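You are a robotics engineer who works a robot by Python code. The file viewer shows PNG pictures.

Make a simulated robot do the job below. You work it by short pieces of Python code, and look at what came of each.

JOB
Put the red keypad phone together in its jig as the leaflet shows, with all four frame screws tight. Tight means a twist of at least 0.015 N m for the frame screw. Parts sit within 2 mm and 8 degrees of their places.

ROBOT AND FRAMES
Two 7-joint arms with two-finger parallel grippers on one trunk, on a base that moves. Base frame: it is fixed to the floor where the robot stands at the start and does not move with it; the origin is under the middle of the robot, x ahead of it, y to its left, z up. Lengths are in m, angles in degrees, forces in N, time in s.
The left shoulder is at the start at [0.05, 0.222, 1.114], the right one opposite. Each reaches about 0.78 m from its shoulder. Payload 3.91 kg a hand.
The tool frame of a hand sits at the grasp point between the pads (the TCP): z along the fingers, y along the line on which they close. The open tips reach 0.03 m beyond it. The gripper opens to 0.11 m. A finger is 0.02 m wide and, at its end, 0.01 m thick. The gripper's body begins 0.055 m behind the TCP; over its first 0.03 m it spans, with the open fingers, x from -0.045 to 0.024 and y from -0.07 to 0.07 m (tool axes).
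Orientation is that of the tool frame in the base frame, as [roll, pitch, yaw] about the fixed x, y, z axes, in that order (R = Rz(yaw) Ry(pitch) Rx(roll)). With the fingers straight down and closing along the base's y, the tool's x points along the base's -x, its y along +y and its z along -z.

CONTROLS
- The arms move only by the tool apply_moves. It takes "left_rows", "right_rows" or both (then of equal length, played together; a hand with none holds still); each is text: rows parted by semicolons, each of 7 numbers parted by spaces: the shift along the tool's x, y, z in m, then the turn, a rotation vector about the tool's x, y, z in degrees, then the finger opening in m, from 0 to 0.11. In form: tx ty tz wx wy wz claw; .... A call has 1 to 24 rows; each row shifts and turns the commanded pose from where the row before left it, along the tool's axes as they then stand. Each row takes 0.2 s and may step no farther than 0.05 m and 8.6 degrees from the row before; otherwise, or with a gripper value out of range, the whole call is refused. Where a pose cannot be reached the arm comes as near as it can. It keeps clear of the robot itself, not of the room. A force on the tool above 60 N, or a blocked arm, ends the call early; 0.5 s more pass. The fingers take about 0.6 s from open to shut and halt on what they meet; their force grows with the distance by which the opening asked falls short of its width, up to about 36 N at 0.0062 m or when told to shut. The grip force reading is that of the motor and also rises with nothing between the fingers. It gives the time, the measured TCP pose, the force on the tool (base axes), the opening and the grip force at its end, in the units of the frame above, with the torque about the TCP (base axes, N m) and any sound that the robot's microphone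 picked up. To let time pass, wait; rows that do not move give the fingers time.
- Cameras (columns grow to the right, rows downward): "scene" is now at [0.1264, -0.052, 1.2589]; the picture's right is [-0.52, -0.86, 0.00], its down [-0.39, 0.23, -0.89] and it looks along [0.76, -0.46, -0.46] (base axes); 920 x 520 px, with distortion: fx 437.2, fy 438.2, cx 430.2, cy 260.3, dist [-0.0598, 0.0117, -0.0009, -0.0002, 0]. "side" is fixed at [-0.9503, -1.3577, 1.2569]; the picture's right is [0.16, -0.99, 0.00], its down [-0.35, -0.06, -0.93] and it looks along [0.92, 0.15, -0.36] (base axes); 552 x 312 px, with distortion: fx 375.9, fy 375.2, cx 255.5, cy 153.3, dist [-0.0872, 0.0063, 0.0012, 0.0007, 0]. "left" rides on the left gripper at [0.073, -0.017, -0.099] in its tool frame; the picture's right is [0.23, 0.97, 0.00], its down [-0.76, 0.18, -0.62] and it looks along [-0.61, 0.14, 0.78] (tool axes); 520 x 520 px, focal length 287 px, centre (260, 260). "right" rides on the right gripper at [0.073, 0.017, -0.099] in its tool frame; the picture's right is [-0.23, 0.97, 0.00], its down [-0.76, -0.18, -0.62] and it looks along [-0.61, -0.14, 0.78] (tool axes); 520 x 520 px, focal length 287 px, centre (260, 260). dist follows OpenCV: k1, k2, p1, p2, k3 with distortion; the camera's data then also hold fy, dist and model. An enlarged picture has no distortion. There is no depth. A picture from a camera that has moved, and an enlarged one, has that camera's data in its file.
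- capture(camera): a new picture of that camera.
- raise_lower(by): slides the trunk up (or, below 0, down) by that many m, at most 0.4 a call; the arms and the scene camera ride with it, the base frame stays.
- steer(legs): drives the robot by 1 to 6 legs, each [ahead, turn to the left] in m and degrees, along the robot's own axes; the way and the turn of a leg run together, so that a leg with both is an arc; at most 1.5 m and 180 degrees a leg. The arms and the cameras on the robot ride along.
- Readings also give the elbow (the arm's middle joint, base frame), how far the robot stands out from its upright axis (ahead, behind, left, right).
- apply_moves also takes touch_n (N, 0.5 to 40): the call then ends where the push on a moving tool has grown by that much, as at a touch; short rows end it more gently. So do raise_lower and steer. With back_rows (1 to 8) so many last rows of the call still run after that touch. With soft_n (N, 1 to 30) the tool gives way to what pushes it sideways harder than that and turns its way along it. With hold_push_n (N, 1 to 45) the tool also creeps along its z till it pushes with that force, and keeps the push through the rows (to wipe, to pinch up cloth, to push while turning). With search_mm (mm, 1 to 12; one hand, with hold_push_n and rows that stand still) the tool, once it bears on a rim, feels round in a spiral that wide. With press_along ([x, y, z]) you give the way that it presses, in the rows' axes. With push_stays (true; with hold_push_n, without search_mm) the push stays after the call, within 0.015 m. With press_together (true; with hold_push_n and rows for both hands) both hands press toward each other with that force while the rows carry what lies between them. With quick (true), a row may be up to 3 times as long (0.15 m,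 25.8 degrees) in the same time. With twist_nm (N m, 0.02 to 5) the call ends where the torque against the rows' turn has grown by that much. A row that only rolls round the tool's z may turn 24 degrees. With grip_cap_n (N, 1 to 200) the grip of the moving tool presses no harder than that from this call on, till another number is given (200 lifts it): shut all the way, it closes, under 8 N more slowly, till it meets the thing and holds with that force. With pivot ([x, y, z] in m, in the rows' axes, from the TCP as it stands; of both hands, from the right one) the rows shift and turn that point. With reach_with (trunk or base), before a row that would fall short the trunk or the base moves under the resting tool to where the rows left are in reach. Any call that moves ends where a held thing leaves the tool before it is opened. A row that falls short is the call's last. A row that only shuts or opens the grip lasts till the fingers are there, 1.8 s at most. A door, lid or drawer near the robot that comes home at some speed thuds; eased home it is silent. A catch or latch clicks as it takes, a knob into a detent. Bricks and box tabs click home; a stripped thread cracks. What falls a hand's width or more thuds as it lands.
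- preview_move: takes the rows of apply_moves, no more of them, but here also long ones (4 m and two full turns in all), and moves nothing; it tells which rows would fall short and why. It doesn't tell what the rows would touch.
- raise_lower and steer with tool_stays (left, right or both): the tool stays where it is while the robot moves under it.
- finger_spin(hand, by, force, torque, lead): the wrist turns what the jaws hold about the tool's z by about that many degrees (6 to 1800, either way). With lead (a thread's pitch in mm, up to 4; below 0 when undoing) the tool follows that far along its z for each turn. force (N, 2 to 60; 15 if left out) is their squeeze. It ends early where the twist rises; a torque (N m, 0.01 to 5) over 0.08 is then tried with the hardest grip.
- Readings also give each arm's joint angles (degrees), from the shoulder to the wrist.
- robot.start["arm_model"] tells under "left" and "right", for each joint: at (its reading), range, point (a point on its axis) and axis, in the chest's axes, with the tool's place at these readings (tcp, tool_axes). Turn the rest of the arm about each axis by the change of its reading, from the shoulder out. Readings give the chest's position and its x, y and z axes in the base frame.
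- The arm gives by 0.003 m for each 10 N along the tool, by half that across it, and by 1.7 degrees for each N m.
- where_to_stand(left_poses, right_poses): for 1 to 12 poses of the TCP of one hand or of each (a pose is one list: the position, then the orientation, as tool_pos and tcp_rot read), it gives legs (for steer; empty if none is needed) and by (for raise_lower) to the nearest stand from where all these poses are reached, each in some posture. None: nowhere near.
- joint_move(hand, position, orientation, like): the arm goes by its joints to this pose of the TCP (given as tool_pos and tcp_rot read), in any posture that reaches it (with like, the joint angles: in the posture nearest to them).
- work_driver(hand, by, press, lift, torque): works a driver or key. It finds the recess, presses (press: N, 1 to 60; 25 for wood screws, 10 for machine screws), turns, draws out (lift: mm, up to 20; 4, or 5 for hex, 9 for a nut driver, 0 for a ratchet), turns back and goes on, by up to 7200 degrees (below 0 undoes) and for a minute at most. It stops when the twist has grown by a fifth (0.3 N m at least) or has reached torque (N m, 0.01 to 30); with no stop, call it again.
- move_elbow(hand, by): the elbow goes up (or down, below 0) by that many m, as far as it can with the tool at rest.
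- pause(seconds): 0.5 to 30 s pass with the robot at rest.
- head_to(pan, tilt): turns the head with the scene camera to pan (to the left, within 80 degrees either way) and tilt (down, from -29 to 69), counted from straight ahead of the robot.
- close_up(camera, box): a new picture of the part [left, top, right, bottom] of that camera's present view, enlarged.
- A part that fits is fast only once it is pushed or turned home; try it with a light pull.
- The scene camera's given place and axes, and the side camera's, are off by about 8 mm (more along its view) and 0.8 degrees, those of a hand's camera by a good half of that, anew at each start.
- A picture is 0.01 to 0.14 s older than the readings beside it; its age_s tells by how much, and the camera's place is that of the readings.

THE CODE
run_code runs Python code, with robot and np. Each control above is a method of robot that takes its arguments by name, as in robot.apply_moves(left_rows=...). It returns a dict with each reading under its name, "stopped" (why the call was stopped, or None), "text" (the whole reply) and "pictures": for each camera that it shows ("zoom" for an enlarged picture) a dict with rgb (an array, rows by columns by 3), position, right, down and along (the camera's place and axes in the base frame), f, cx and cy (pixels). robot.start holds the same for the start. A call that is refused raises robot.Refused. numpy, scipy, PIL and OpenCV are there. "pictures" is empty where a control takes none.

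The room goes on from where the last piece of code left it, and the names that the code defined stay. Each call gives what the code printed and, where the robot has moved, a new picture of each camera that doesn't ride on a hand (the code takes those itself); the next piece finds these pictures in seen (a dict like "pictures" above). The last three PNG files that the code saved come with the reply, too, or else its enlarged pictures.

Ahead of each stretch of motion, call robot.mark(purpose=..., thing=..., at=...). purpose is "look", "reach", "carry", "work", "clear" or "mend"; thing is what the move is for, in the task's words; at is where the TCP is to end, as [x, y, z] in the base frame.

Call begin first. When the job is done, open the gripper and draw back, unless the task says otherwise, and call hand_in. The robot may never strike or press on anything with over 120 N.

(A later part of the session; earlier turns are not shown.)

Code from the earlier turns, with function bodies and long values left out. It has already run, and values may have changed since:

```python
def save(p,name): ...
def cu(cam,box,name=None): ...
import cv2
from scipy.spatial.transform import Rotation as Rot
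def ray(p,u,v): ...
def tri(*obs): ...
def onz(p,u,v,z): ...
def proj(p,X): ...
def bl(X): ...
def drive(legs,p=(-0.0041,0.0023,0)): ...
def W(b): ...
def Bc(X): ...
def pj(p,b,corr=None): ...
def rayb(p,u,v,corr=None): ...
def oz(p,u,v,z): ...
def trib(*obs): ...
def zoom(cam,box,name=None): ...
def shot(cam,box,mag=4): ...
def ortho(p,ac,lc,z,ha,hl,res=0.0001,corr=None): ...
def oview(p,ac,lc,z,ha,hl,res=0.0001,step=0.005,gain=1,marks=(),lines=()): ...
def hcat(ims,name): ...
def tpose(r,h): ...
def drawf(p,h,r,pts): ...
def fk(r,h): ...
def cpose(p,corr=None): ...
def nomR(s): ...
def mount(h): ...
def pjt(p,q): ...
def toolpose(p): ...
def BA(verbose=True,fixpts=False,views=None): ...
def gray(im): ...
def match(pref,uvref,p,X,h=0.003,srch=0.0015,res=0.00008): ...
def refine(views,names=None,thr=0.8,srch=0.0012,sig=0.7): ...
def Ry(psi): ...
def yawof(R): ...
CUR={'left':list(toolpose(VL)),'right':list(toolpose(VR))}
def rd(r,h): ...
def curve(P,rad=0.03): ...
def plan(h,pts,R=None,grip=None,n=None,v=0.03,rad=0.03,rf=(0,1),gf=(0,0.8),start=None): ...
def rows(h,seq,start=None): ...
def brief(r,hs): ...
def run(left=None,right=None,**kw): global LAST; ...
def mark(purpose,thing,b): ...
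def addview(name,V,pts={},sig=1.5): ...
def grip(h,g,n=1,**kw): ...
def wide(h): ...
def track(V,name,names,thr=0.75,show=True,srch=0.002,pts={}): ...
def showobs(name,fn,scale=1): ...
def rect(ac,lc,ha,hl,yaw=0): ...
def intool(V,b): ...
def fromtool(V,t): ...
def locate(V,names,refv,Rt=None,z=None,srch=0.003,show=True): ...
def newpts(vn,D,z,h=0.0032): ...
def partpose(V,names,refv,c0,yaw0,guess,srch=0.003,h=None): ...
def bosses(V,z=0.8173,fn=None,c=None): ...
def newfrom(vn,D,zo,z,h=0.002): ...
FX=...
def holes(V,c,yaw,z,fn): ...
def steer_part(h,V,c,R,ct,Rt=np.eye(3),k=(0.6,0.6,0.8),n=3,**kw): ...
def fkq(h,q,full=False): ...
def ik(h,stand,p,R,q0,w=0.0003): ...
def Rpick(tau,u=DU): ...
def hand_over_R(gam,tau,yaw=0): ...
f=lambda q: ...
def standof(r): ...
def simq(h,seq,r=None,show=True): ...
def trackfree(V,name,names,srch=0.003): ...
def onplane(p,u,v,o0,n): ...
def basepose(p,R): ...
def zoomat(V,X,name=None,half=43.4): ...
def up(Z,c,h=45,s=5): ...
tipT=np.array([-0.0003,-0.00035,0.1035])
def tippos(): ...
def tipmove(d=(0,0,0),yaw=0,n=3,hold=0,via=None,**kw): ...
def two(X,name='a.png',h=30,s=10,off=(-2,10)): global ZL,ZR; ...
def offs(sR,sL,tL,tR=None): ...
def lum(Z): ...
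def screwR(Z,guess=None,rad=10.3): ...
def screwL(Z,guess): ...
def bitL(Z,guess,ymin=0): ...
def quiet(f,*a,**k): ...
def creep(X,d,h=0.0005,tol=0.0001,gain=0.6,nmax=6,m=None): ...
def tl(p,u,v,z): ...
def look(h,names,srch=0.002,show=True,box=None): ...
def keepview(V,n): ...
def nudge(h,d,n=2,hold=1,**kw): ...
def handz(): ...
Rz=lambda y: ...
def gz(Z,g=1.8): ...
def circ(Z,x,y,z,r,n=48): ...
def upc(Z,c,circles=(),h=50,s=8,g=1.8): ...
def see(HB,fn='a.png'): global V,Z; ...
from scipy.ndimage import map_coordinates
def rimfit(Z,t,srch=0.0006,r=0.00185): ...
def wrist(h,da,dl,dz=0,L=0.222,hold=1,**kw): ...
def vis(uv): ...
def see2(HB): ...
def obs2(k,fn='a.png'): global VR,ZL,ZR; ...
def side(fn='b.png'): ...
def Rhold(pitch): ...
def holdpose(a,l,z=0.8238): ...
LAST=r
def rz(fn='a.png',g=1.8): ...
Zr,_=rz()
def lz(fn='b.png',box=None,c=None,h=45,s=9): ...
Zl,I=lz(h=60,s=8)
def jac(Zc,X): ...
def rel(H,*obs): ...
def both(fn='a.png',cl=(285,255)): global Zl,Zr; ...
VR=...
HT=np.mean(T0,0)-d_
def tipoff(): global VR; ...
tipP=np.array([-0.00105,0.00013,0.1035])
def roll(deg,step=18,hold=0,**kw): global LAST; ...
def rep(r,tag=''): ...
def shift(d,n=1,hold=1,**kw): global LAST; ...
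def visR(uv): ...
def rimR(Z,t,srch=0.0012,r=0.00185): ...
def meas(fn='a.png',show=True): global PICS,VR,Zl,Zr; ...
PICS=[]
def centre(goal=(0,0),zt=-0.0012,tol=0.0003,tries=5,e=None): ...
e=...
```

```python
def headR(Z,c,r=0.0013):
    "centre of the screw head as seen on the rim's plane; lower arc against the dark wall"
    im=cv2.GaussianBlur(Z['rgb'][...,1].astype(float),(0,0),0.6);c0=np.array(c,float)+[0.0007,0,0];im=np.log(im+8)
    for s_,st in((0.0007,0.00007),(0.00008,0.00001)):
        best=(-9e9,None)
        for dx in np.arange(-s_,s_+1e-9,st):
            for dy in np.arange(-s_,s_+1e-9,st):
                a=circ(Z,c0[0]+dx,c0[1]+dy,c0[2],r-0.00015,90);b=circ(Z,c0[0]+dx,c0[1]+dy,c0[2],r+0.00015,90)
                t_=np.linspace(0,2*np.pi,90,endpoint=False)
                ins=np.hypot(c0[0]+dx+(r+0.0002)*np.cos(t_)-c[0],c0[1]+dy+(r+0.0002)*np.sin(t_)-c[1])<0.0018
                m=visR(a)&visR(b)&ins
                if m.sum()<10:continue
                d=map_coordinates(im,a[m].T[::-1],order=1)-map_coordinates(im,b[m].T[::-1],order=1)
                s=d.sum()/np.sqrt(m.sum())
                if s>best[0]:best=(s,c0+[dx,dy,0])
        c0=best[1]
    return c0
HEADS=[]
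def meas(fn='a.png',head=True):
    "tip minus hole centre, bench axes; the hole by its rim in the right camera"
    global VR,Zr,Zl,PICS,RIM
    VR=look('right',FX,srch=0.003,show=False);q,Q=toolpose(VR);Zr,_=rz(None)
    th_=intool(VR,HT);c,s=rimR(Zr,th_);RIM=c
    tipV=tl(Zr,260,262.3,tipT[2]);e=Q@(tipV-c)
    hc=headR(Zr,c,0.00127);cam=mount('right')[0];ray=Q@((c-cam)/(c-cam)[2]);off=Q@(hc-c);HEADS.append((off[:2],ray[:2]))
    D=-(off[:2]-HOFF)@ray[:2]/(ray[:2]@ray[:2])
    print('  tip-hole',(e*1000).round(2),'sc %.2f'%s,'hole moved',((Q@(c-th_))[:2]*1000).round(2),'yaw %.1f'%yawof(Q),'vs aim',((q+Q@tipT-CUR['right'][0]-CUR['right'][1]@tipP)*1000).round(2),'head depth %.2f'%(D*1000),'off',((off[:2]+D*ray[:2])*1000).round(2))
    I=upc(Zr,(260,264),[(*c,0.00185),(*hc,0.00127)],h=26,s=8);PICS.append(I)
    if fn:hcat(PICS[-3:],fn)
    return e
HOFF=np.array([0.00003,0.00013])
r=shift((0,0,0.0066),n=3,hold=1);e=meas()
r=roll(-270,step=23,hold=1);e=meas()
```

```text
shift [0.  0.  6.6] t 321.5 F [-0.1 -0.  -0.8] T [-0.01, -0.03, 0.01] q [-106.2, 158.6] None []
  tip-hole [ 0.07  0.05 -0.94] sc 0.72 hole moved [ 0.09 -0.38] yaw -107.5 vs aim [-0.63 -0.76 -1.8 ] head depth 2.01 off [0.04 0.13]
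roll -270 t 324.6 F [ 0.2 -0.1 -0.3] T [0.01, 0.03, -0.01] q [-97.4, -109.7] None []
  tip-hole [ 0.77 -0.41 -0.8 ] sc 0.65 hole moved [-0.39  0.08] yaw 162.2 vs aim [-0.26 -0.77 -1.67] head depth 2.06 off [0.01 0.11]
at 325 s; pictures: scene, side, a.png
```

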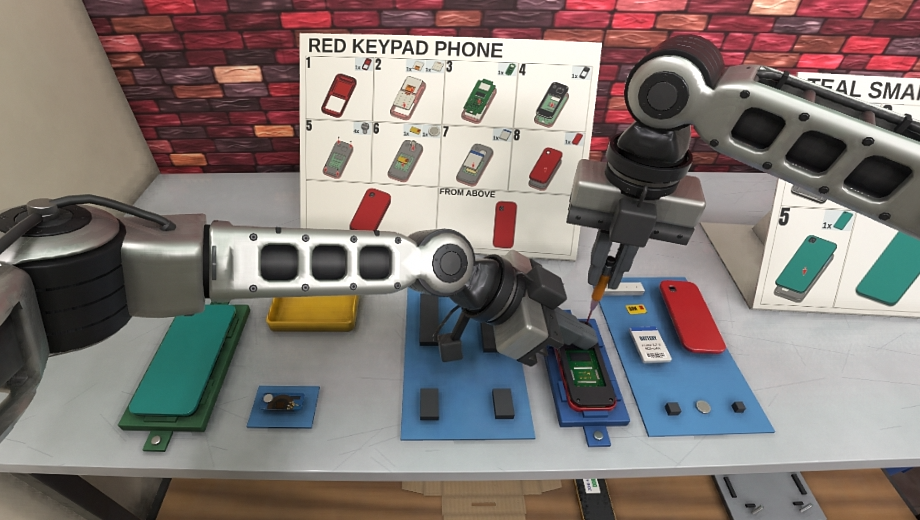

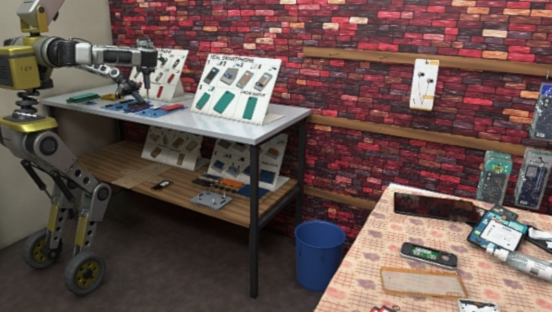

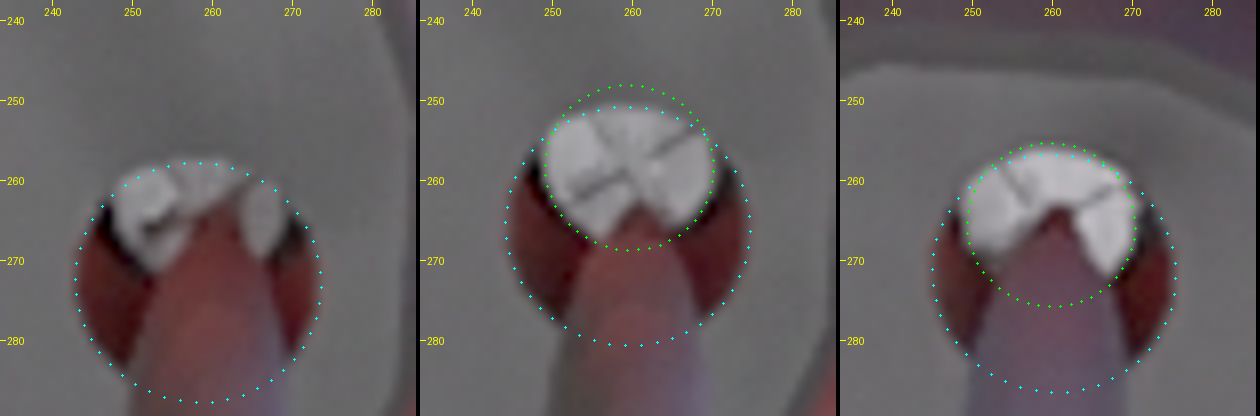

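```python
def drive(seq,tag,**kw):
    "seq of (bench shift, roll) rows about the tip"
    global LAST
    p,R=CUR['right'];t0=p+R@tipP;Rk=R.copy();txt=[];tot=0
    for d,a_ in seq:
        q=Rk.T@np.array(d,float);txt.append('%.5f %.5f %.5f 0 0 %.3f 0'%(*q,a_));t0=t0+d;Rk=Rk@Rot.from_euler('z',a_,degrees=True).as_matrix();tot+=a_
    r=robot.apply_moves(right_rows='; '.join(txt),pivot=[float(x) for x in tipP],**kw);LAST=r
    done=tot
    if r['stopped']:
        done=(yawof(R)-yawof(rd(r,'right')[1])-tot/2+180)%360-180+tot/2;Rk=R@Rot.from_euler('z',done,degrees=True).as_matrix()
    CUR['right']=[t0-Rk@tipP,Rk];rep(r,'%s %.0f'%(tag,done));return r,done
O3=np.zeros(3)
def rollrows(deg,step):
    n=int(np.ceil(abs(deg)/step));return [(O3,deg/n)]*n
def j7():return LAST['right_joint angles'][6]
def seat(D,e=None):
    for att in range(4):
        e=meas(None) if e is None else e
        for i in range(5):
            d=np.r_[HOFF-e[:2],-(D-0.0005)-e[2]]
            if np.linalg.norm(d[:2])<0.00033 and e[2]<-(D-0.0013):break
            shift(d*[0.7,0.7,0.85]);e=meas(None)
        d=np.r_[(HOFF-e[:2])*0.5,-(D+0.0005)-e[2]]
        shift(d,n=2,hold=1);e=meas(None)
        if np.linalg.norm(e[:2]-HOFF)<0.00045:return e
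        shift(np.r_[(HOFF-e[:2])*0.6,0.0011]);e=None
    raise RuntimeError('not seated')
def stroke(press=0.0045,step=14.8,tw=0.022,upto=163):
    r,done=drive([(np.array([0,0,-press/2]),0)]*2+rollrows(upto-j7(),step),'turn',twist_nm=tw);e=meas(None);return r,done,e
def back(deg=None,lift=0.0064):
    deg=deg or j7()+160
    drive([(np.array([0,0,lift/3]),0)]*3+rollrows(-deg,23.5)+[(O3,0)],'back');return meas(None)
D=0.00205
e=seat(D,e);r,done,e=stroke()
if not r['stopped']:e=back()
hcat(PICS[-3:],'a.png')
```

```text
shift [-0.52  0.38 -0.64] t 325.0 F [-0.2 -0.2  0.3] T [-0.03, 0.0, -0.02] q [-97.3, -109.6] None []
  tip-hole [ 0.67 -0.16 -1.41] sc 0.61 hole moved [-0.3   0.05] yaw 162.2 vs aim [ 0.25 -0.93 -1.65] head depth 1.98 off [0.01 0.1 ]
shift [-0.45  0.2  -0.12] t 325.7 F [-0.6 -1.3  0. ] T [-0.01, -0.03, 0.01] q [-97.3, -109.3] None []
  tip-hole [-0.84  0.83 -1.87] sc 0.79 hole moved [-0.21 -0.01] yaw 162.2 vs aim [-0.73 -0.21 -1.99] head depth 2.04 off [0.02 0.12]
shift [ 0.61 -0.49  0.28] t 326.2 F [ 0.3 -0.4 -0.1] T [-0.01, 0.0, -0.01] q [-97.3, -109.5] None []
  tip-hole [-0.06 -0.24 -1.93] sc 0.67 hole moved [-0.31  0.08] yaw 162.1 vs aim [-0.66 -0.69 -2.32] head depth 1.88 off [0.04 0.14]
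shift [0.07 0.26 0.32] t 326.7 F [ 0.4  0.3 -0.1] T [-0.01, 0.0, 0.01] q [-97.5, -109.4] None []
  tip-hole [-0.25 -0.14 -0.54] sc 0.56 hole moved [-0.31  0.02] yaw 162.2 vs aim [-0.91 -0.91 -1.25] head depth 2.07 off [0.01 0.11]
shift [ 0.19  0.19 -0.86] t 327.2 F [-0.5 -0.4 -0.7] T [0.0, 0.01, 0.02] q [-97.4, -109.5] None []
  tip-hole [ 0.42 -0.21 -1.04] sc 0.55 hole moved [-0.3   0.04] yaw 162.1 vs aim [-0.43 -1.15 -0.89] head depth 1.89 off [0.01 0.1 ]
shift [-0.19  0.17 -1.51] t 328.1 F [-0.5  0.8  2.5] T [0.05, -0.04, 0.04] q [-97.2, -109.4] None []
  tip-hole [-0.02  0.91 -2.8 ] sc 0.65 hole moved [-0.27  0.07] yaw 162.2 vs aim [-0.64 -0.17 -1.14] head depth 2.42 off [-0.03  0.05]
shift [ 0.03 -0.47  1.1 ] t 328.5 F [-1.2 -0.4 -0.6] T [0.05, 0.01, -0.02] q [-97.3, -109.6] None []
  tip-hole [ 0.38 -0.19 -2.48] sc 0.69 hole moved [-0.32  0.1 ] yaw 162.1 vs aim [-0.32 -0.77 -1.92] head depth 2.06 off [0.01 0.1 ]
shift [-0.25  0.23  0.79] t 329.0 F [-0.2  0.7  0.1] T [-0.03, -0.01, 0.03] q [-97.4, -109.4] None []
  tip-hole [ 0.05  0.62 -1.27] sc 0.72 hole moved [-0.2   0.02] yaw 162.1 vs aim [-0.29 -0.27 -1.5 ] head depth 1.85 off [0.01 0.1 ]
shift [-0.01 -0.34 -0.24] t 329.5 F [-0.  -0.5 -1. ] T [-0.02, 0.0, 0.01] q [-97.3, -109.5] None []
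  tip-hole [-0.21 -0.07 -1.8 ] sc 0.70 hole moved [-0.27  0.07] yaw 162.2 vs aim [-0.6  -0.58 -1.79] head depth 1.95 off [0.01 0.1 ]
shift [ 0.12  0.1  -0.75] t 330.2 F [-0.5  0.2 -0.5] T [0.02, 0.02, -0.01] q [-97.3, -109.5] None []
  tip-hole [-0.3  -0.16 -1.99] sc 0.66 hole moved [-0.28 -0.02] yaw 162.1 vs aim [-0.82 -0.84 -1.23] head depth 1.73 off [0.01 0.11]
turn 272 t 336.4 F [ 0.6 -0.6  6.4] T [-0.06, -0.02, 0.01] q [-103.7, 161.6] None []
  tip-hole [ 0.37  0.46 -3.2 ] sc 0.87 hole moved [-0.04 -0.45] yaw -109.9 vs aim [-0.05 -0.65  2.05] head depth 2.80 off [0.03 0.13]
back -322 t 340.5 F [0.9 0.2 0.6] T [0.06, 0.0, 0.01] q [-96.4, -158.3] None []
  tip-hole [-0.1   0.92 -0.38] sc 0.59 hole moved [-0.32 -0.24] yaw -148.7 vs aim [-0.74  0.05 -1.53] head depth 2.24 off [0.03 0.14]
at 340 s; pictures: scene, side, a.png
```

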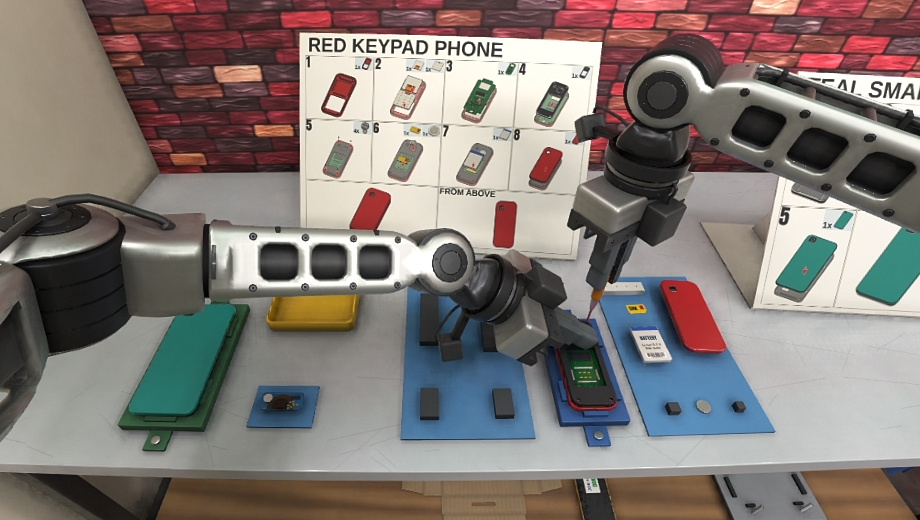

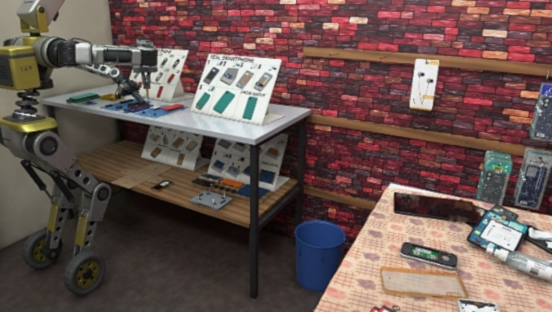

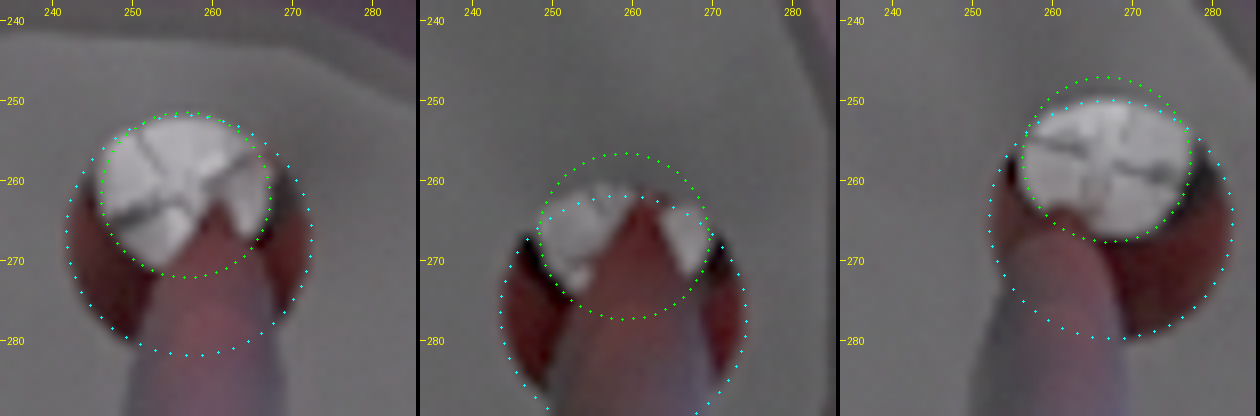

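```python
BS=[(162,np.array([-0.2,-0.72,-1.6])/1000,1.5),(184,np.array([-0.7,-0.38,-1.4])/1000,1.0)]
def aimtip():return CUR['right'][0]+CUR['right'][1]@tipP
def note(e,w=1):BS.append((yawof(CUR['right'][1])%360,e-(aimtip()-HT),w))
def bias():
    y=yawof(CUR['right'][1])%360;ws=np.array([w*np.exp(-((y-a+180)%360-180)**2/2/35**2)*0.85**(len(BS)-i) for i,(a,b,w) in enumerate(BS)])
    return (ws[:,None]*np.array([b for a,b,w in BS])).sum(0)/ws.sum()
def goto(z,n=2):
    shift(HT+np.r_[HOFF,z]-bias()-aimtip(),n=n,hold=1);return meas(None)
def seat(D,tol=0.00062):
    for att in range(5):
        e=goto(-(D+0.0004))
        if e[2]>-(D-0.0001):note(e)
        if np.linalg.norm(e[:2]-HOFF)<tol:return e
        if e[2]<=-(D-0.0001):BS.append((yawof(CUR['right'][1])%360,np.r_[(e-(aimtip()-HT))[:2],bias()[2]],0.7))
        e=goto(-(D-0.0009),n=1);note(e)
    raise RuntimeError('not seated')
note(e)
D=0.00224
e=seat(D);r,done,e=stroke()
if not r['stopped']:e=back(lift=0.006);note(e)
hcat(PICS[-3:],'a.png')
```

```text
shift [ 0.17 -0.44 -2.28] t 341.2 F [-0.4  0.3  0.1] T [0.03, -0.04, -0.02] q [-96.2, -158.4] None []
  tip-hole [-0.3   0.47 -2.13] sc 0.83 hole moved [-0.39 -0.24] yaw -148.6 vs aim [-1.19  0.03 -0.99] head depth 2.38 off [0.03 0.13]
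turn 321 t 348.4 F [ 0.  -0.3  6.1] T [-0.02, 0.02, 0.0] q [-104.7, 161.2] None []
  tip-hole [-0.15  0.23 -3.38] sc 0.79 hole moved [-0.02 -0.4 ] yaw -109.8 vs aim [-0.72 -0.39  2.25] head depth 2.96 off [0.01 0.15]
back -321 t 352.5 F [-0.1 -0.1 -0.3] T [0.0, 0.02, -0.04] q [-96.9, -158.6] None []
  tip-hole [ 0.65  0.29 -0.9 ] sc 0.52 hole moved [-0.33 -0.15] yaw -148.8 vs aim [-0.17 -0.05 -1.27] head depth 2.52 off [0.04 0.09]
at 352 s; pictures: scene, side, a.png
```

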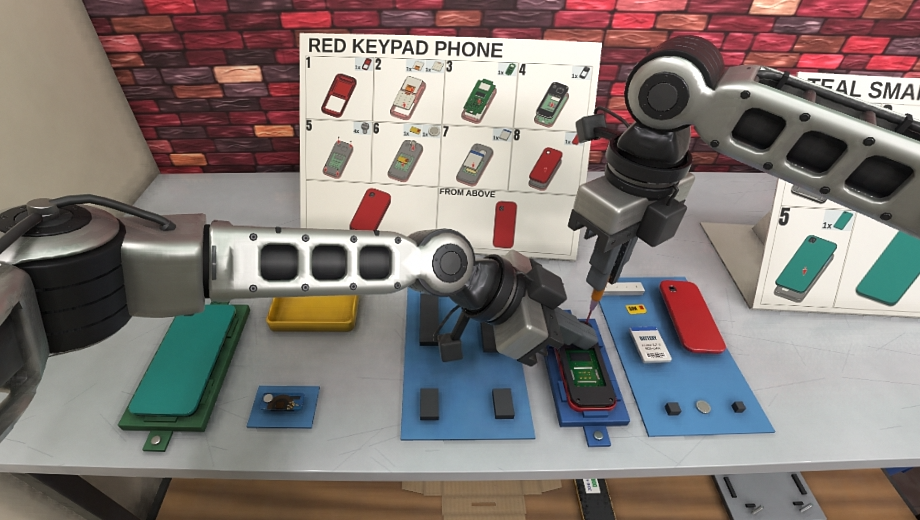

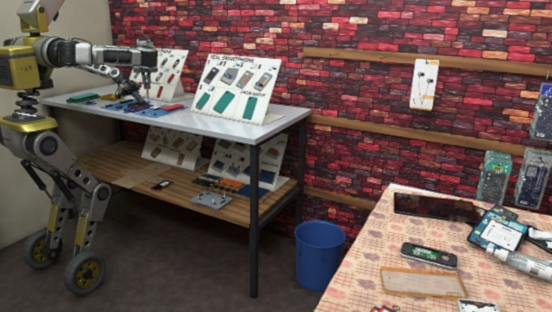

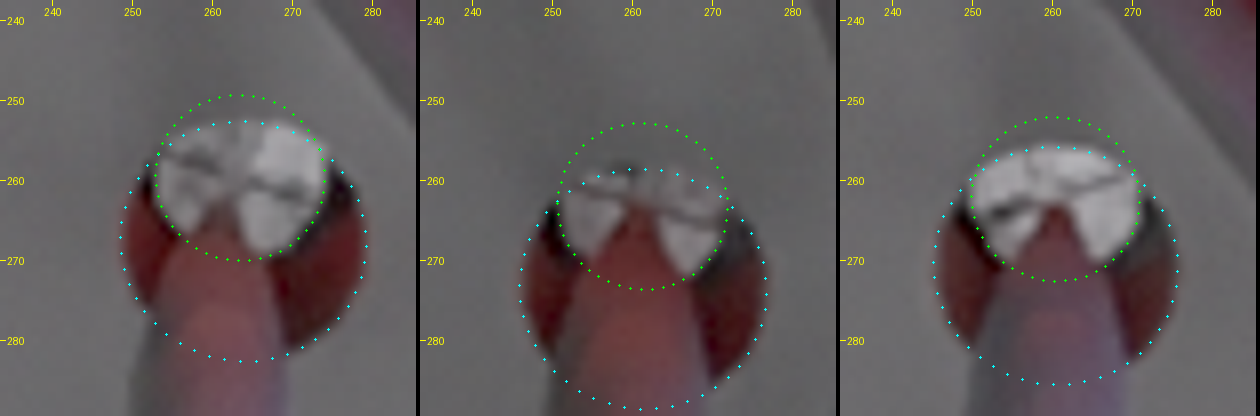

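```python
D=0.00252
e=seat(D,tol=0.0005)
r,done=drive([(np.array([0,0,-0.0026]),0)]*2+[(O3,0)]*2,'press');e=meas(None)
for i in range(2):
    r,done=drive(rollrows((163-j7())/(2-i),8),'turn',twist_nm=0.02);e=meas(None)
    if r['stopped']:break
hcat(PICS[-3:],'a.png');print(r['text'][-300:])
```

```text
shift [-0.1  -0.13 -1.98] t 353.2 F [0.6 0.  1. ] T [-0.01, -0.01, 0.0] q [-96.7, -158.4] None []
  tip-hole [ 0.03  0.1  -2.48] sc 0.72 hole moved [-0.45 -0.22] yaw -148.9 vs aim [-0.8  -0.18 -0.86] head depth 2.61 off [0.02 0.16]
press 0 t 354.1 F [-1.3 -0.6  8.9] T [-0.03, 0.18, 0.0] q [-96.8, -158.5] None []
  tip-hole [ 0.09  0.21 -2.72] sc 0.67 hole moved [-0.49 -0.23] yaw -148.9 vs aim [-0.8  -0.08  4.1 ] head depth 3.07 off [0.02 0.16]
turn 20 t 355.6 F [-0.3  0.2  1.6] T [0.0, -0.05, 0.0] q [-96.6, -138.3] stopped in row 4 (right hand): the torque grew by the amount asked; the commanded pose is now the measured one []
  tip-hole [ 0.78  0.26 -2.98] sc 0.65 hole moved [-0.47 -0.01] yaw -169.3 vs aim [-0.04  0.18  3.85] head depth 2.80 off [0.04 0.17]
ut: [0.578, 0.293, 0.325, 0.467]
chest position: [0.4392, -0.1861, 1.1103]
chest axes: [[0.9289, -0.3703, 0.0004], [0.3703, 0.9289, 0.0], [-0.0004, 0.0001, 1.0]]
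head pan, tilt: [0.0, 41.9]
stopped in row 4 (right hand): the torque grew by the amount asked; the commanded pose is now the measured one
at 356 s; pictures: scene, side, a.png
```

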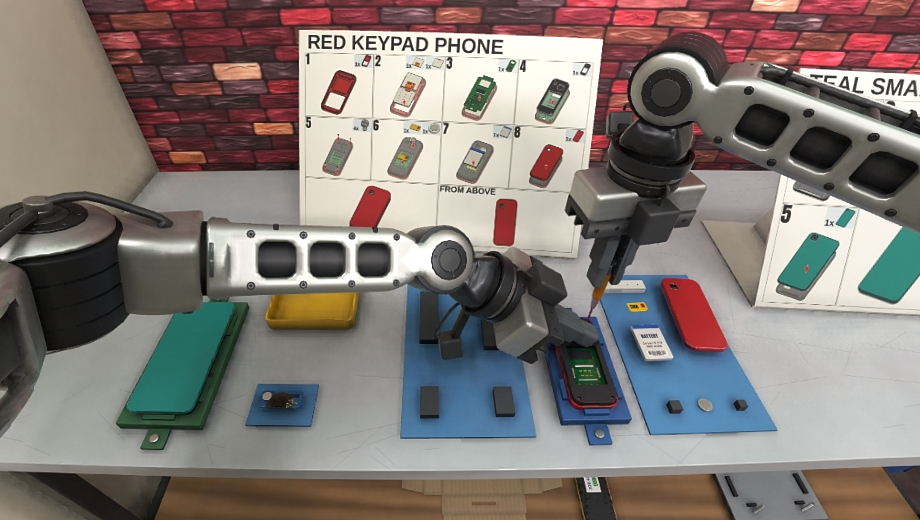

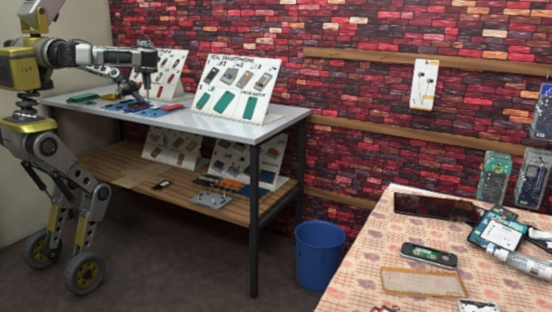

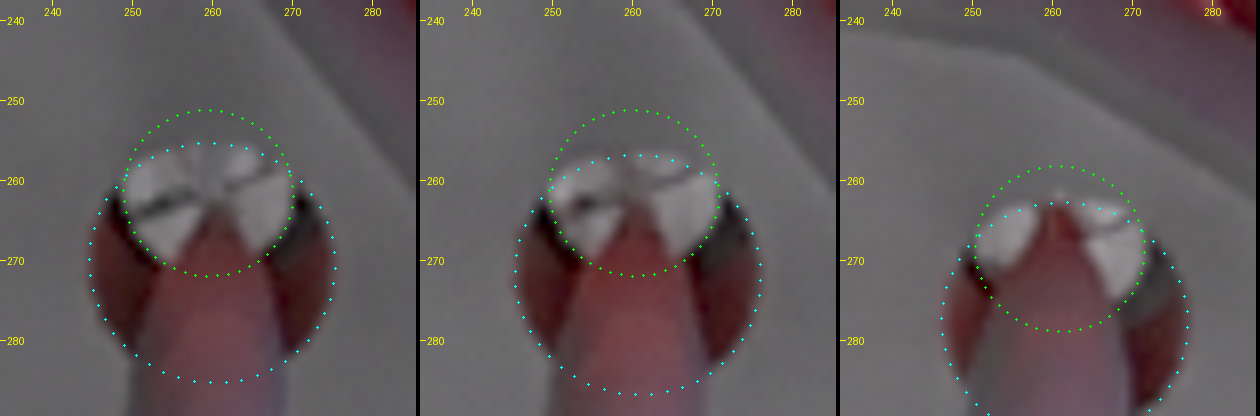

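```python
rr=robot.close_up(camera='right',box=[200,100,300,200]);print([k for k in rr]);print(rr['text'])
rr=robot.capture(camera='right');print([k for k in rr]);print(rr['text'][:600])
rr=robot.preview_move(right_rows='0 0 0 0 0 0 0');print([k for k in rr]);print(rr['text'][:600])
```

```text
['stopped', 'text', '5.20 times; it has an f, cx and cy of its own', 'pictures']
5.20 times; it has an f, cx and cy of its own
['stopped', 'text', 'taken', 'pictures']
taken
['stopped', 'text', 'every row is in reach', 'pictures']
every row is in reach
at 356 s; pictures: scene, side, 2576_zoom.png
```

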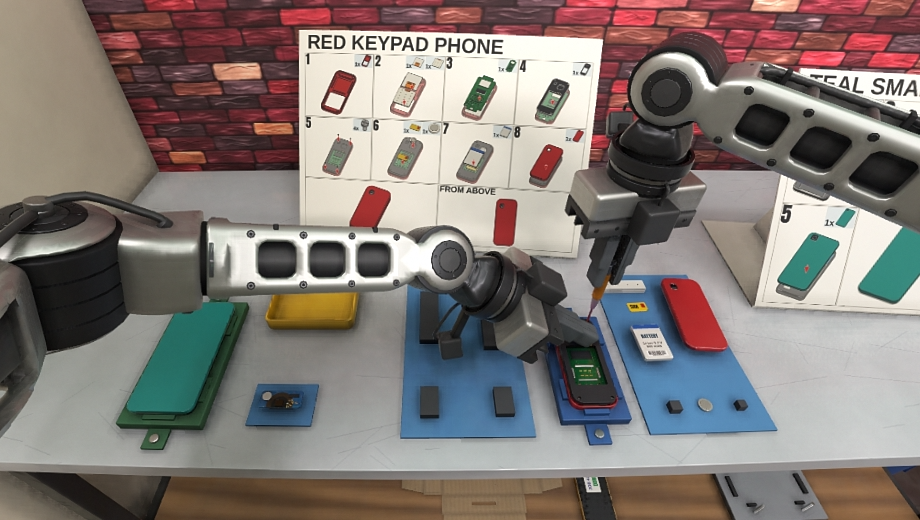

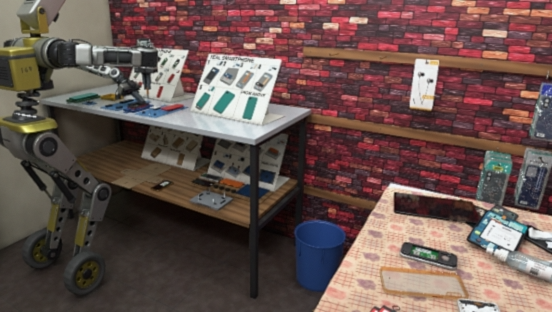

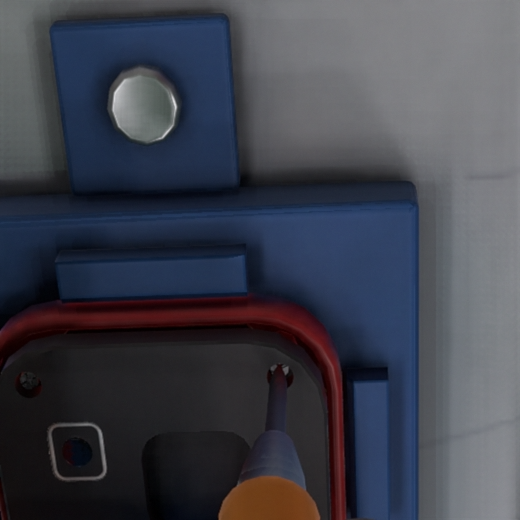

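```python
def resync(e):
    p,R=CUR['right'];CUR['right']=[HT+e-bias()-R@tipP,R]
    for i,(a_,b_,w_) in enumerate(BS):BS[i]=(a_,b_,w_*0.3)
resync(e+[0,0,-0.0005])
drive([(np.array([-0.0003,0,0.0009]),0)]*2+rollrows(60,20)+[(O3,0)],'align');e=meas(None);note(e)
D=0.0026
e=seat(D,tol=0.0004)
r,done=drive([(np.array([0,0,-0.0028]),0)]*2+[(O3,0)]*2,'press');e=meas()
```

```text
align 60 t 357.1 F [0.1 0.1 1.1] T [0.02, 0.03, -0.01] q [-98.1, -78.1] None []
  tip-hole [ 0.1  -0.51 -2.07] sc 0.64 hole moved [-0.13  0.34] yaw 130.6 vs aim [-0.47 -0.54 -1.73] head depth 2.92 off [-0.03  0.1 ]
shift [-0.09  0.56 -0.98] t 357.8 F [ 0.1 -0.5  0. ] T [-0.01, 0.01, -0.01] q [-98.0, -78.3] None []
  tip-hole [-0.13 -0.22 -2.95] sc 0.66 hole moved [-0.14  0.25] yaw 130.8 vs aim [-0.61 -0.89 -1.63] head depth 3.18 off [0.   0.12]
press 0 t 358.7 F [-1.6 -0.   9.8] T [0.02, 0.18, 0.0] q [-98.0, -78.5] None []
  tip-hole [-0.06 -0.11 -3.35] sc 0.66 hole moved [-0.09  0.29] yaw 130.8 vs aim [-0.51 -0.74  3.56] head depth 3.53 off [0.06 0.14]
at 359 s; pictures: scene, side, a.png
```

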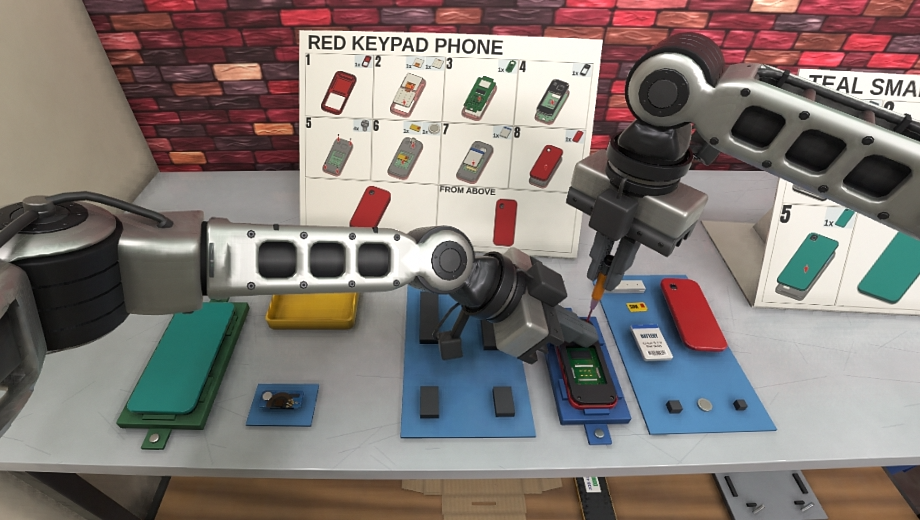

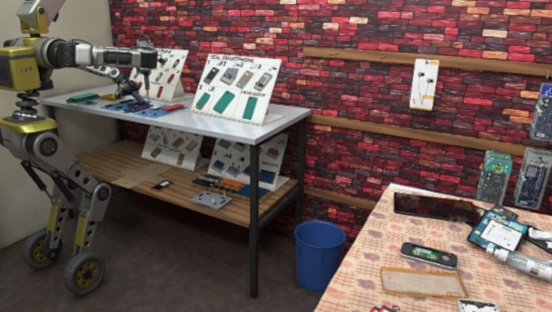

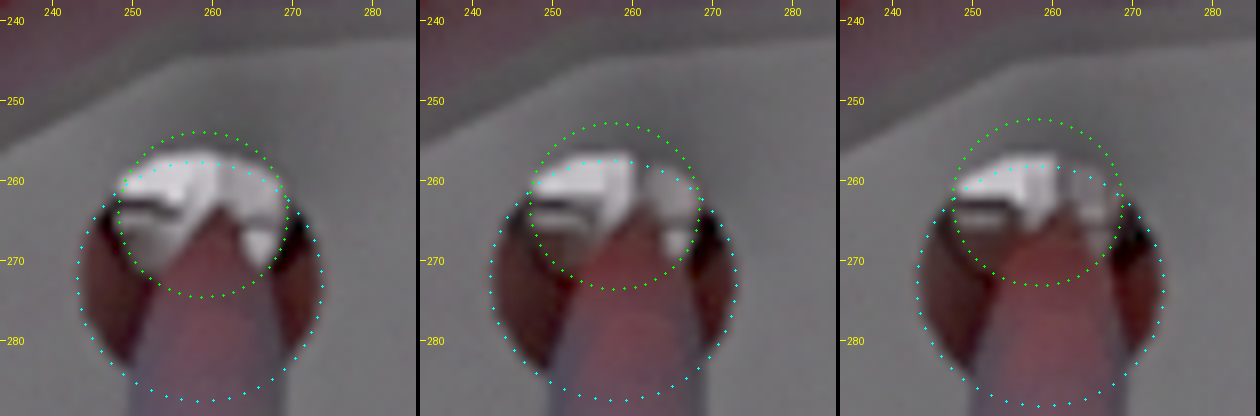

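```python
r,done=drive(rollrows(144,6),'turn',twist_nm=0.025);e=meas()
```

```text
turn 4 t 359.6 F [-0.4 -0.7  0. ] T [0.02, 0.0, 0.03] q [-97.9, -74.4] stopped in row 3 (right hand): the torque grew by the amount asked; the commanded pose is now the measured one []
  tip-hole [-0.03  0.29 -3.22] sc 0.70 hole moved [-0.13  0.08] yaw 126.7 vs aim [-0.51 -0.57  3.7 ] head depth 2.70 off [-0.03  0.11]
at 360 s; pictures: scene, side, a.png
```

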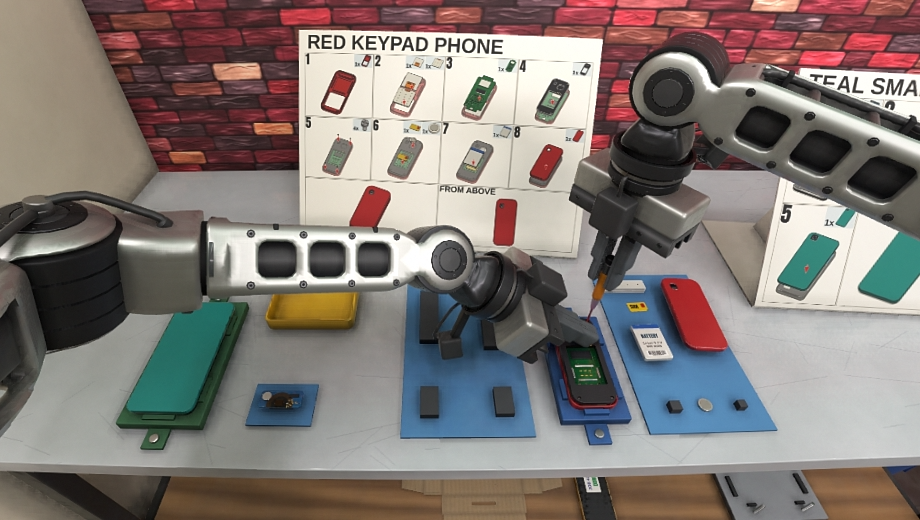

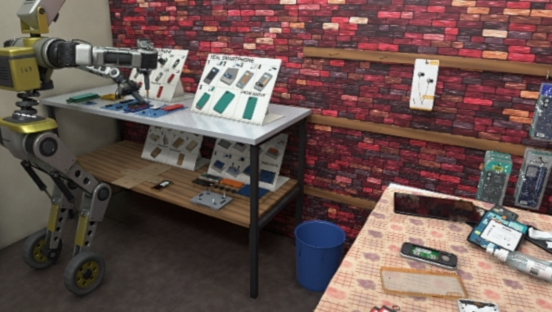

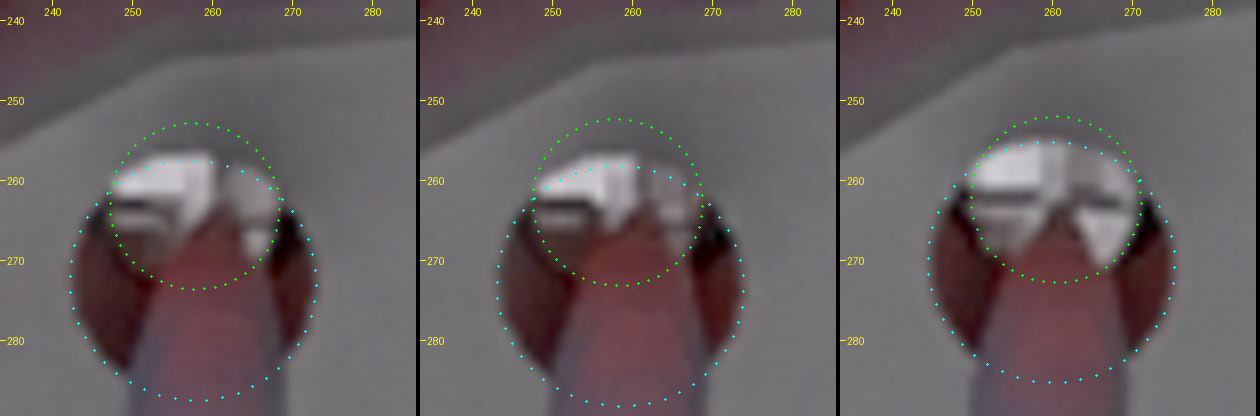

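```python
resync(e+[0,0,-0.0001])
def tq(n=4,sec=0.5):
    T=[robot.pause(seconds=sec) for i in range(n)];print('  Tz',[t_['right_torque'][2] for t_ in T],'mean %.3f'%np.mean([t_['right_torque'][2] for t_ in T]),'F',T[-1].get('right_mean force'));return T
r,done=drive([(np.array([0,-0.00005,-0.0027]),0)]*2+[(O3,0)],'press');e=meas(None)
T=tq(2,1.0);print([k_ for k_ in T[0]])
r,done=drive(rollrows(6,3)+[(O3,0)],'turn');T=tq(4);e=meas()
```

```text
press 0 t 360.2 F [-2.6 -1.3 10.3] T [0.02, 0.16, 0.05] q [-97.9, -74.5] None []
  tip-hole [ 0.11  0.38 -3.45] sc 0.67 hole moved [-0.12  0.06] yaw 126.6 vs aim [-0.3  -0.57  3.58] head depth 2.51 off [0.07 0.14]
  Tz [-0.01, 0.01] mean 0.000 F [-1.48, -0.23, 10.96]
['stopped', 'text', 't', 'left_tool_pos', 'left_tcp_rot', 'left_wrist_force', 'left_mean force', 'left_torque', 'left_grip_width', 'left_grip_force', 'left_joint angles', 'left_elbow', 'right_tool_pos', 'right_tcp_rot', 'right_wrist_force', 'right_mean force', 'right_torque', 'right_grip_width', 'right_grip_force', 'right_joint angles', 'right_elbow', 'trunk travel left (down, up)', 'robot x, y, heading', 'stands out', 'chest position', 'chest axes', 'head pan, tilt', 'pictures']
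turn 6 t 362.9 F [-1.5 -1.  10.7] T [-0.02, 0.14, 0.05] q [-98.3, -69.0] None []
  Tz [0.04, 0.08, 0.05, 0.04] mean 0.052 F [-1.59, -0.55, 10.89]
  tip-hole [ 0.62  0.54 -3.38] sc 0.60 hole moved [-0.    0.16] yaw 120.9 vs aim [ 0.33 -0.32  3.65] head depth 3.09 off [-0.03  0.12]
at 365 s; pictures: scene, side, a.png
```

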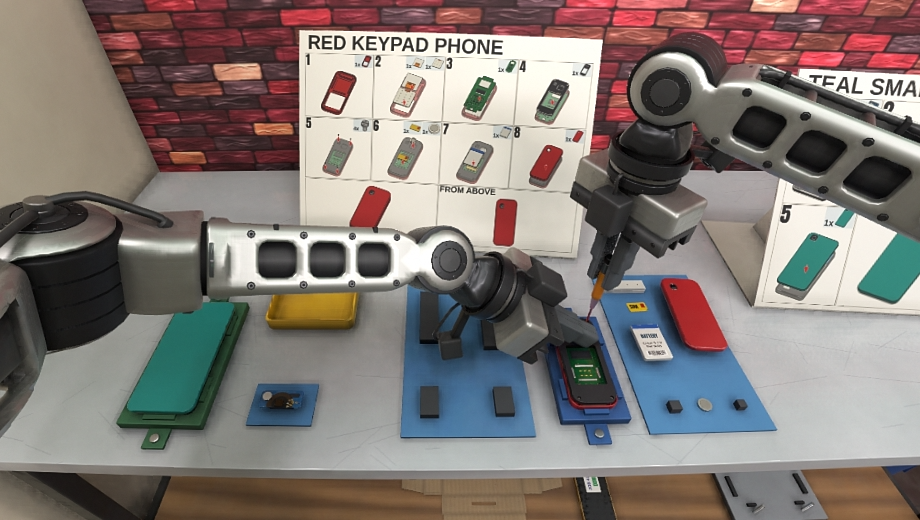

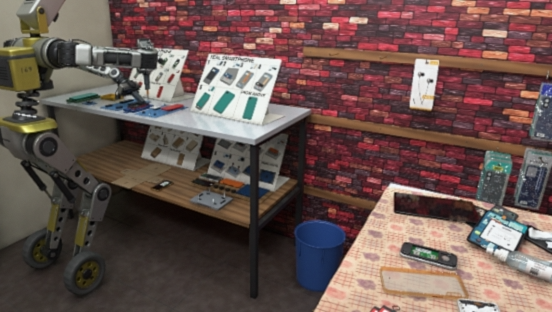

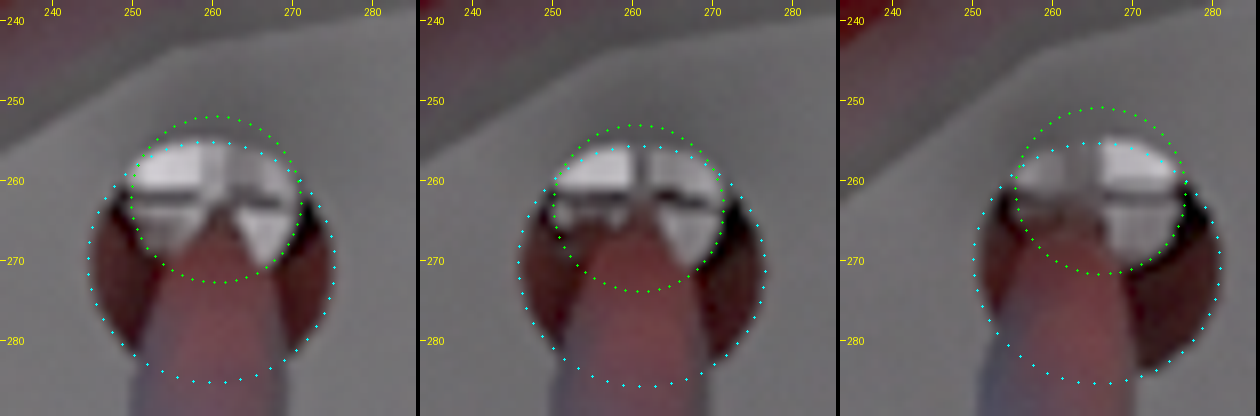

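```python
mark('clear','frame screw',CUR['right'][0]+[0,0,0.012])
r=shift((0,0,0.0095),n=3,hold=0)
e=meas('b.png')
HT0=HT.copy()
HT=np.array([0.0429,-0.0108,0.82284]);HOFF=np.zeros(2)
Rn=Ry(-140);b_=np.array([-0.0004,0.0,-0.0013])
tg=HT+[0,0,0.001]-b_-Rn@tipP
mark('reach','frame screw',tg)
p=CUR['right'][0]
seq=plan('right',[p+[0,-0.005,0.012],np.array([0.125,-0.038,0.945]),np.array([0.065,-0.038,0.945]),tg+[0,0,0.012],tg],R=Rn,rad=0.012,v=0.012,rf=(0.05,0.9))
print(len(seq));o=simq('right',seq,show=False);print(o[-1][0].round(0),o[-1][1])
r=run(right=seq+[seq[-1]]);print(r['right_joint angles'])
BS=[(220,b_,0.5)]
e=meas();note(e)
```

```text
shift [0.  0.  9.5] t 366.0 F [-0.1  0.1  0.4] T [0.0, 0.0, -0.04] q [-98.8, -68.7] None []
  tip-hole [-0.02 -0.27  0.53] sc 0.51 hole moved [-0.06  0.26] yaw 120.8 vs aim [-0.37 -1.02 -1.93] head depth 2.56 off [0.01 0.12]
23
[  79.   51.  -76.  121.   87.  -99. -151.] 5.853335820506566e-08
right t 371.2 pos [ 45.4 -11.9 928.5] yaw -140.3 z [-0.002  0.008 -1.   ] F [-0.5, -0.5, 0.8]  w 0.0105 gf 35.8
stopped None ["right joints allow a turn about the tool's z of: [320.0, -20.0]"] [0.4404, -0.1891, -21.7] [0.4384, -0.1855, 1.1111]
[79.2, 51.2, -75.9, 120.4, 87.2, -97.8, -151.7]
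  tip-hole [ 0.09 -0.55  1.01] sc 0.84 hole moved [-0.04 -0.32] yaw -140.4 vs aim [-0.37 -0.76 -1.29] head depth 1.27 off [ 0.04 -0.11]
at 371 s; pictures: scene, side, b.png, a.png
```

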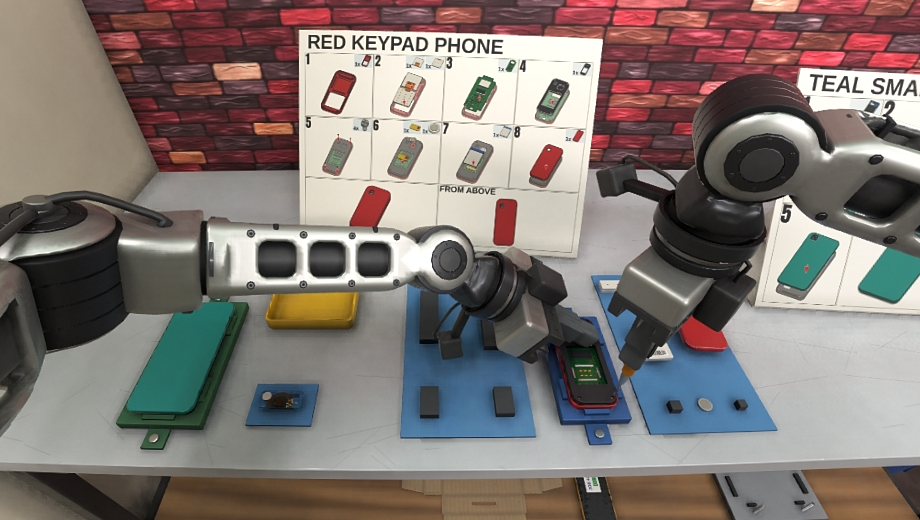

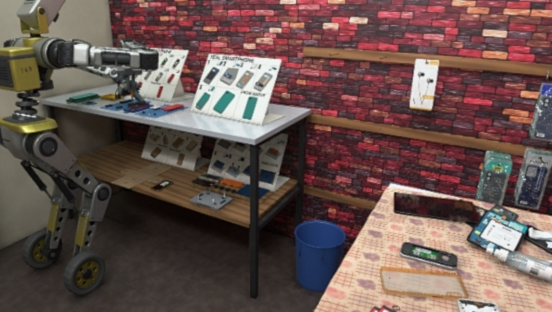

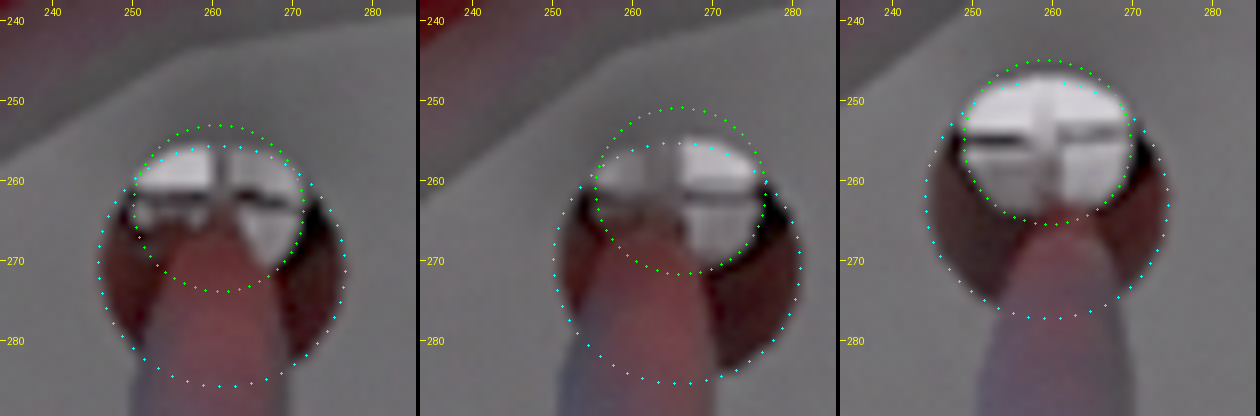

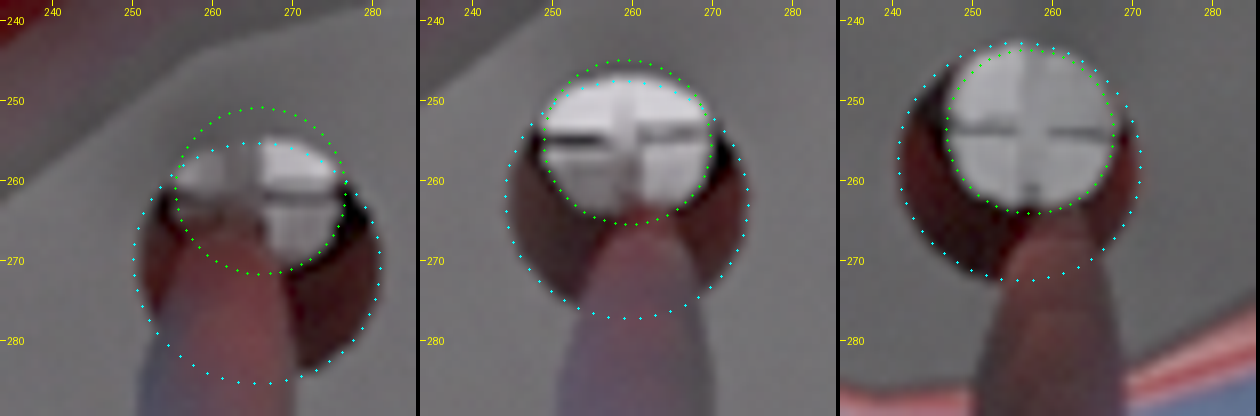

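```python
HOFF=np.array([-0.00005,-0.00015]);D=0.00155;TOT=0
mark('work','frame screw',CUR['right'][0]-[0,0,0.004])
e=seat(D,tol=0.0005);r,done,e=stroke(tw=0.025);TOT+=done
if not r['stopped']:e=back(lift=0.0058);note(e)
hcat(PICS[-3:],'a.png')
```

```text
shift [-0.11  0.23 -2.96] t 371.8 F [-0.  -0.8  0.5] T [-0.01, 0.0, 0.02] q [-97.6, -151.7] None []
  tip-hole [-0.04 -0.65 -1.51] sc 0.77 hole moved [-0.05 -0.25] yaw -140.4 vs aim [-0.39 -1.03 -0.85] head depth 1.75 off [-0.09 -0.05]
shift [-0.    0.18  1.3 ] t 372.3 F [-0.7 -0.8  0.1] T [-0.01, 0.0, 0.03] q [-97.7, -151.6] None []
  tip-hole [-0.36 -0.52 -0.59] sc 0.82 hole moved [ 0.02 -0.27] yaw -140.5 vs aim [-0.64 -1.11 -1.23] head depth 1.34 off [-0.06 -0.13]
shift [ 0.12  0.14 -1.32] t 373.0 F [-0.2  0.6  0.6] T [0.0, 0.02, 0.0] q [-97.7, -151.5] None []
  tip-hole [ 0.36  0.3  -1.62] sc 0.82 hole moved [-0.12 -0.23] yaw -140.5 vs aim [-0.18 -0.38 -0.93] head depth 1.76 off [-0.06 -0.14]
shift [-0.1  -0.11  1.3 ] t 373.5 F [-0.1  0.5  0. ] T [0.0, 0.01, -0.03] q [-97.7, -151.5] None []
  tip-hole [ 0.02  0.49 -1.43] sc 0.84 hole moved [-0.09 -0.23] yaw -140.4 vs aim [-0.39 -0.09 -2.05] head depth 1.62 off [-0.06 -0.13]
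shift [-0.02 -0.18 -1.08] t 374.4 F [-0.2 -0.7  1.6] T [0.01, 0.07, -0.02] q [-97.7, -151.7] None []
  tip-hole [ 0.24 -0.43 -1.55] sc 0.81 hole moved [-0.14 -0.24] yaw -140.4 vs aim [-0.19 -0.84 -1.09] head depth 1.80 off [-0.07 -0.11]
turn 315 t 380.3 F [0.1 0.3 8.7] T [0.08, 0.0, 0.0] q [-101.9, 161.7] None []
  tip-hole [ 0.22 -0.05 -1.77] sc 0.81 hole moved [ 0.31 -0.44] yaw -94.2 vs aim [ 0.16 -0.7   3.18] head depth 1.95 off [-0.04 -0.15]
back -322 t 384.1 F [-0.7  0.2  0.6] T [-0.01, 0.01, -0.02] q [-98.7, -158.8] None []
  tip-hole [-0.31  0.31 -0.63] sc 0.81 hole moved [ 0.08 -0.46] yaw -133.3 vs aim [-0.53 -0.32 -1.47] head depth 1.78 off [-0.07 -0.11]
at 384 s; pictures: scene, side, a.png
```

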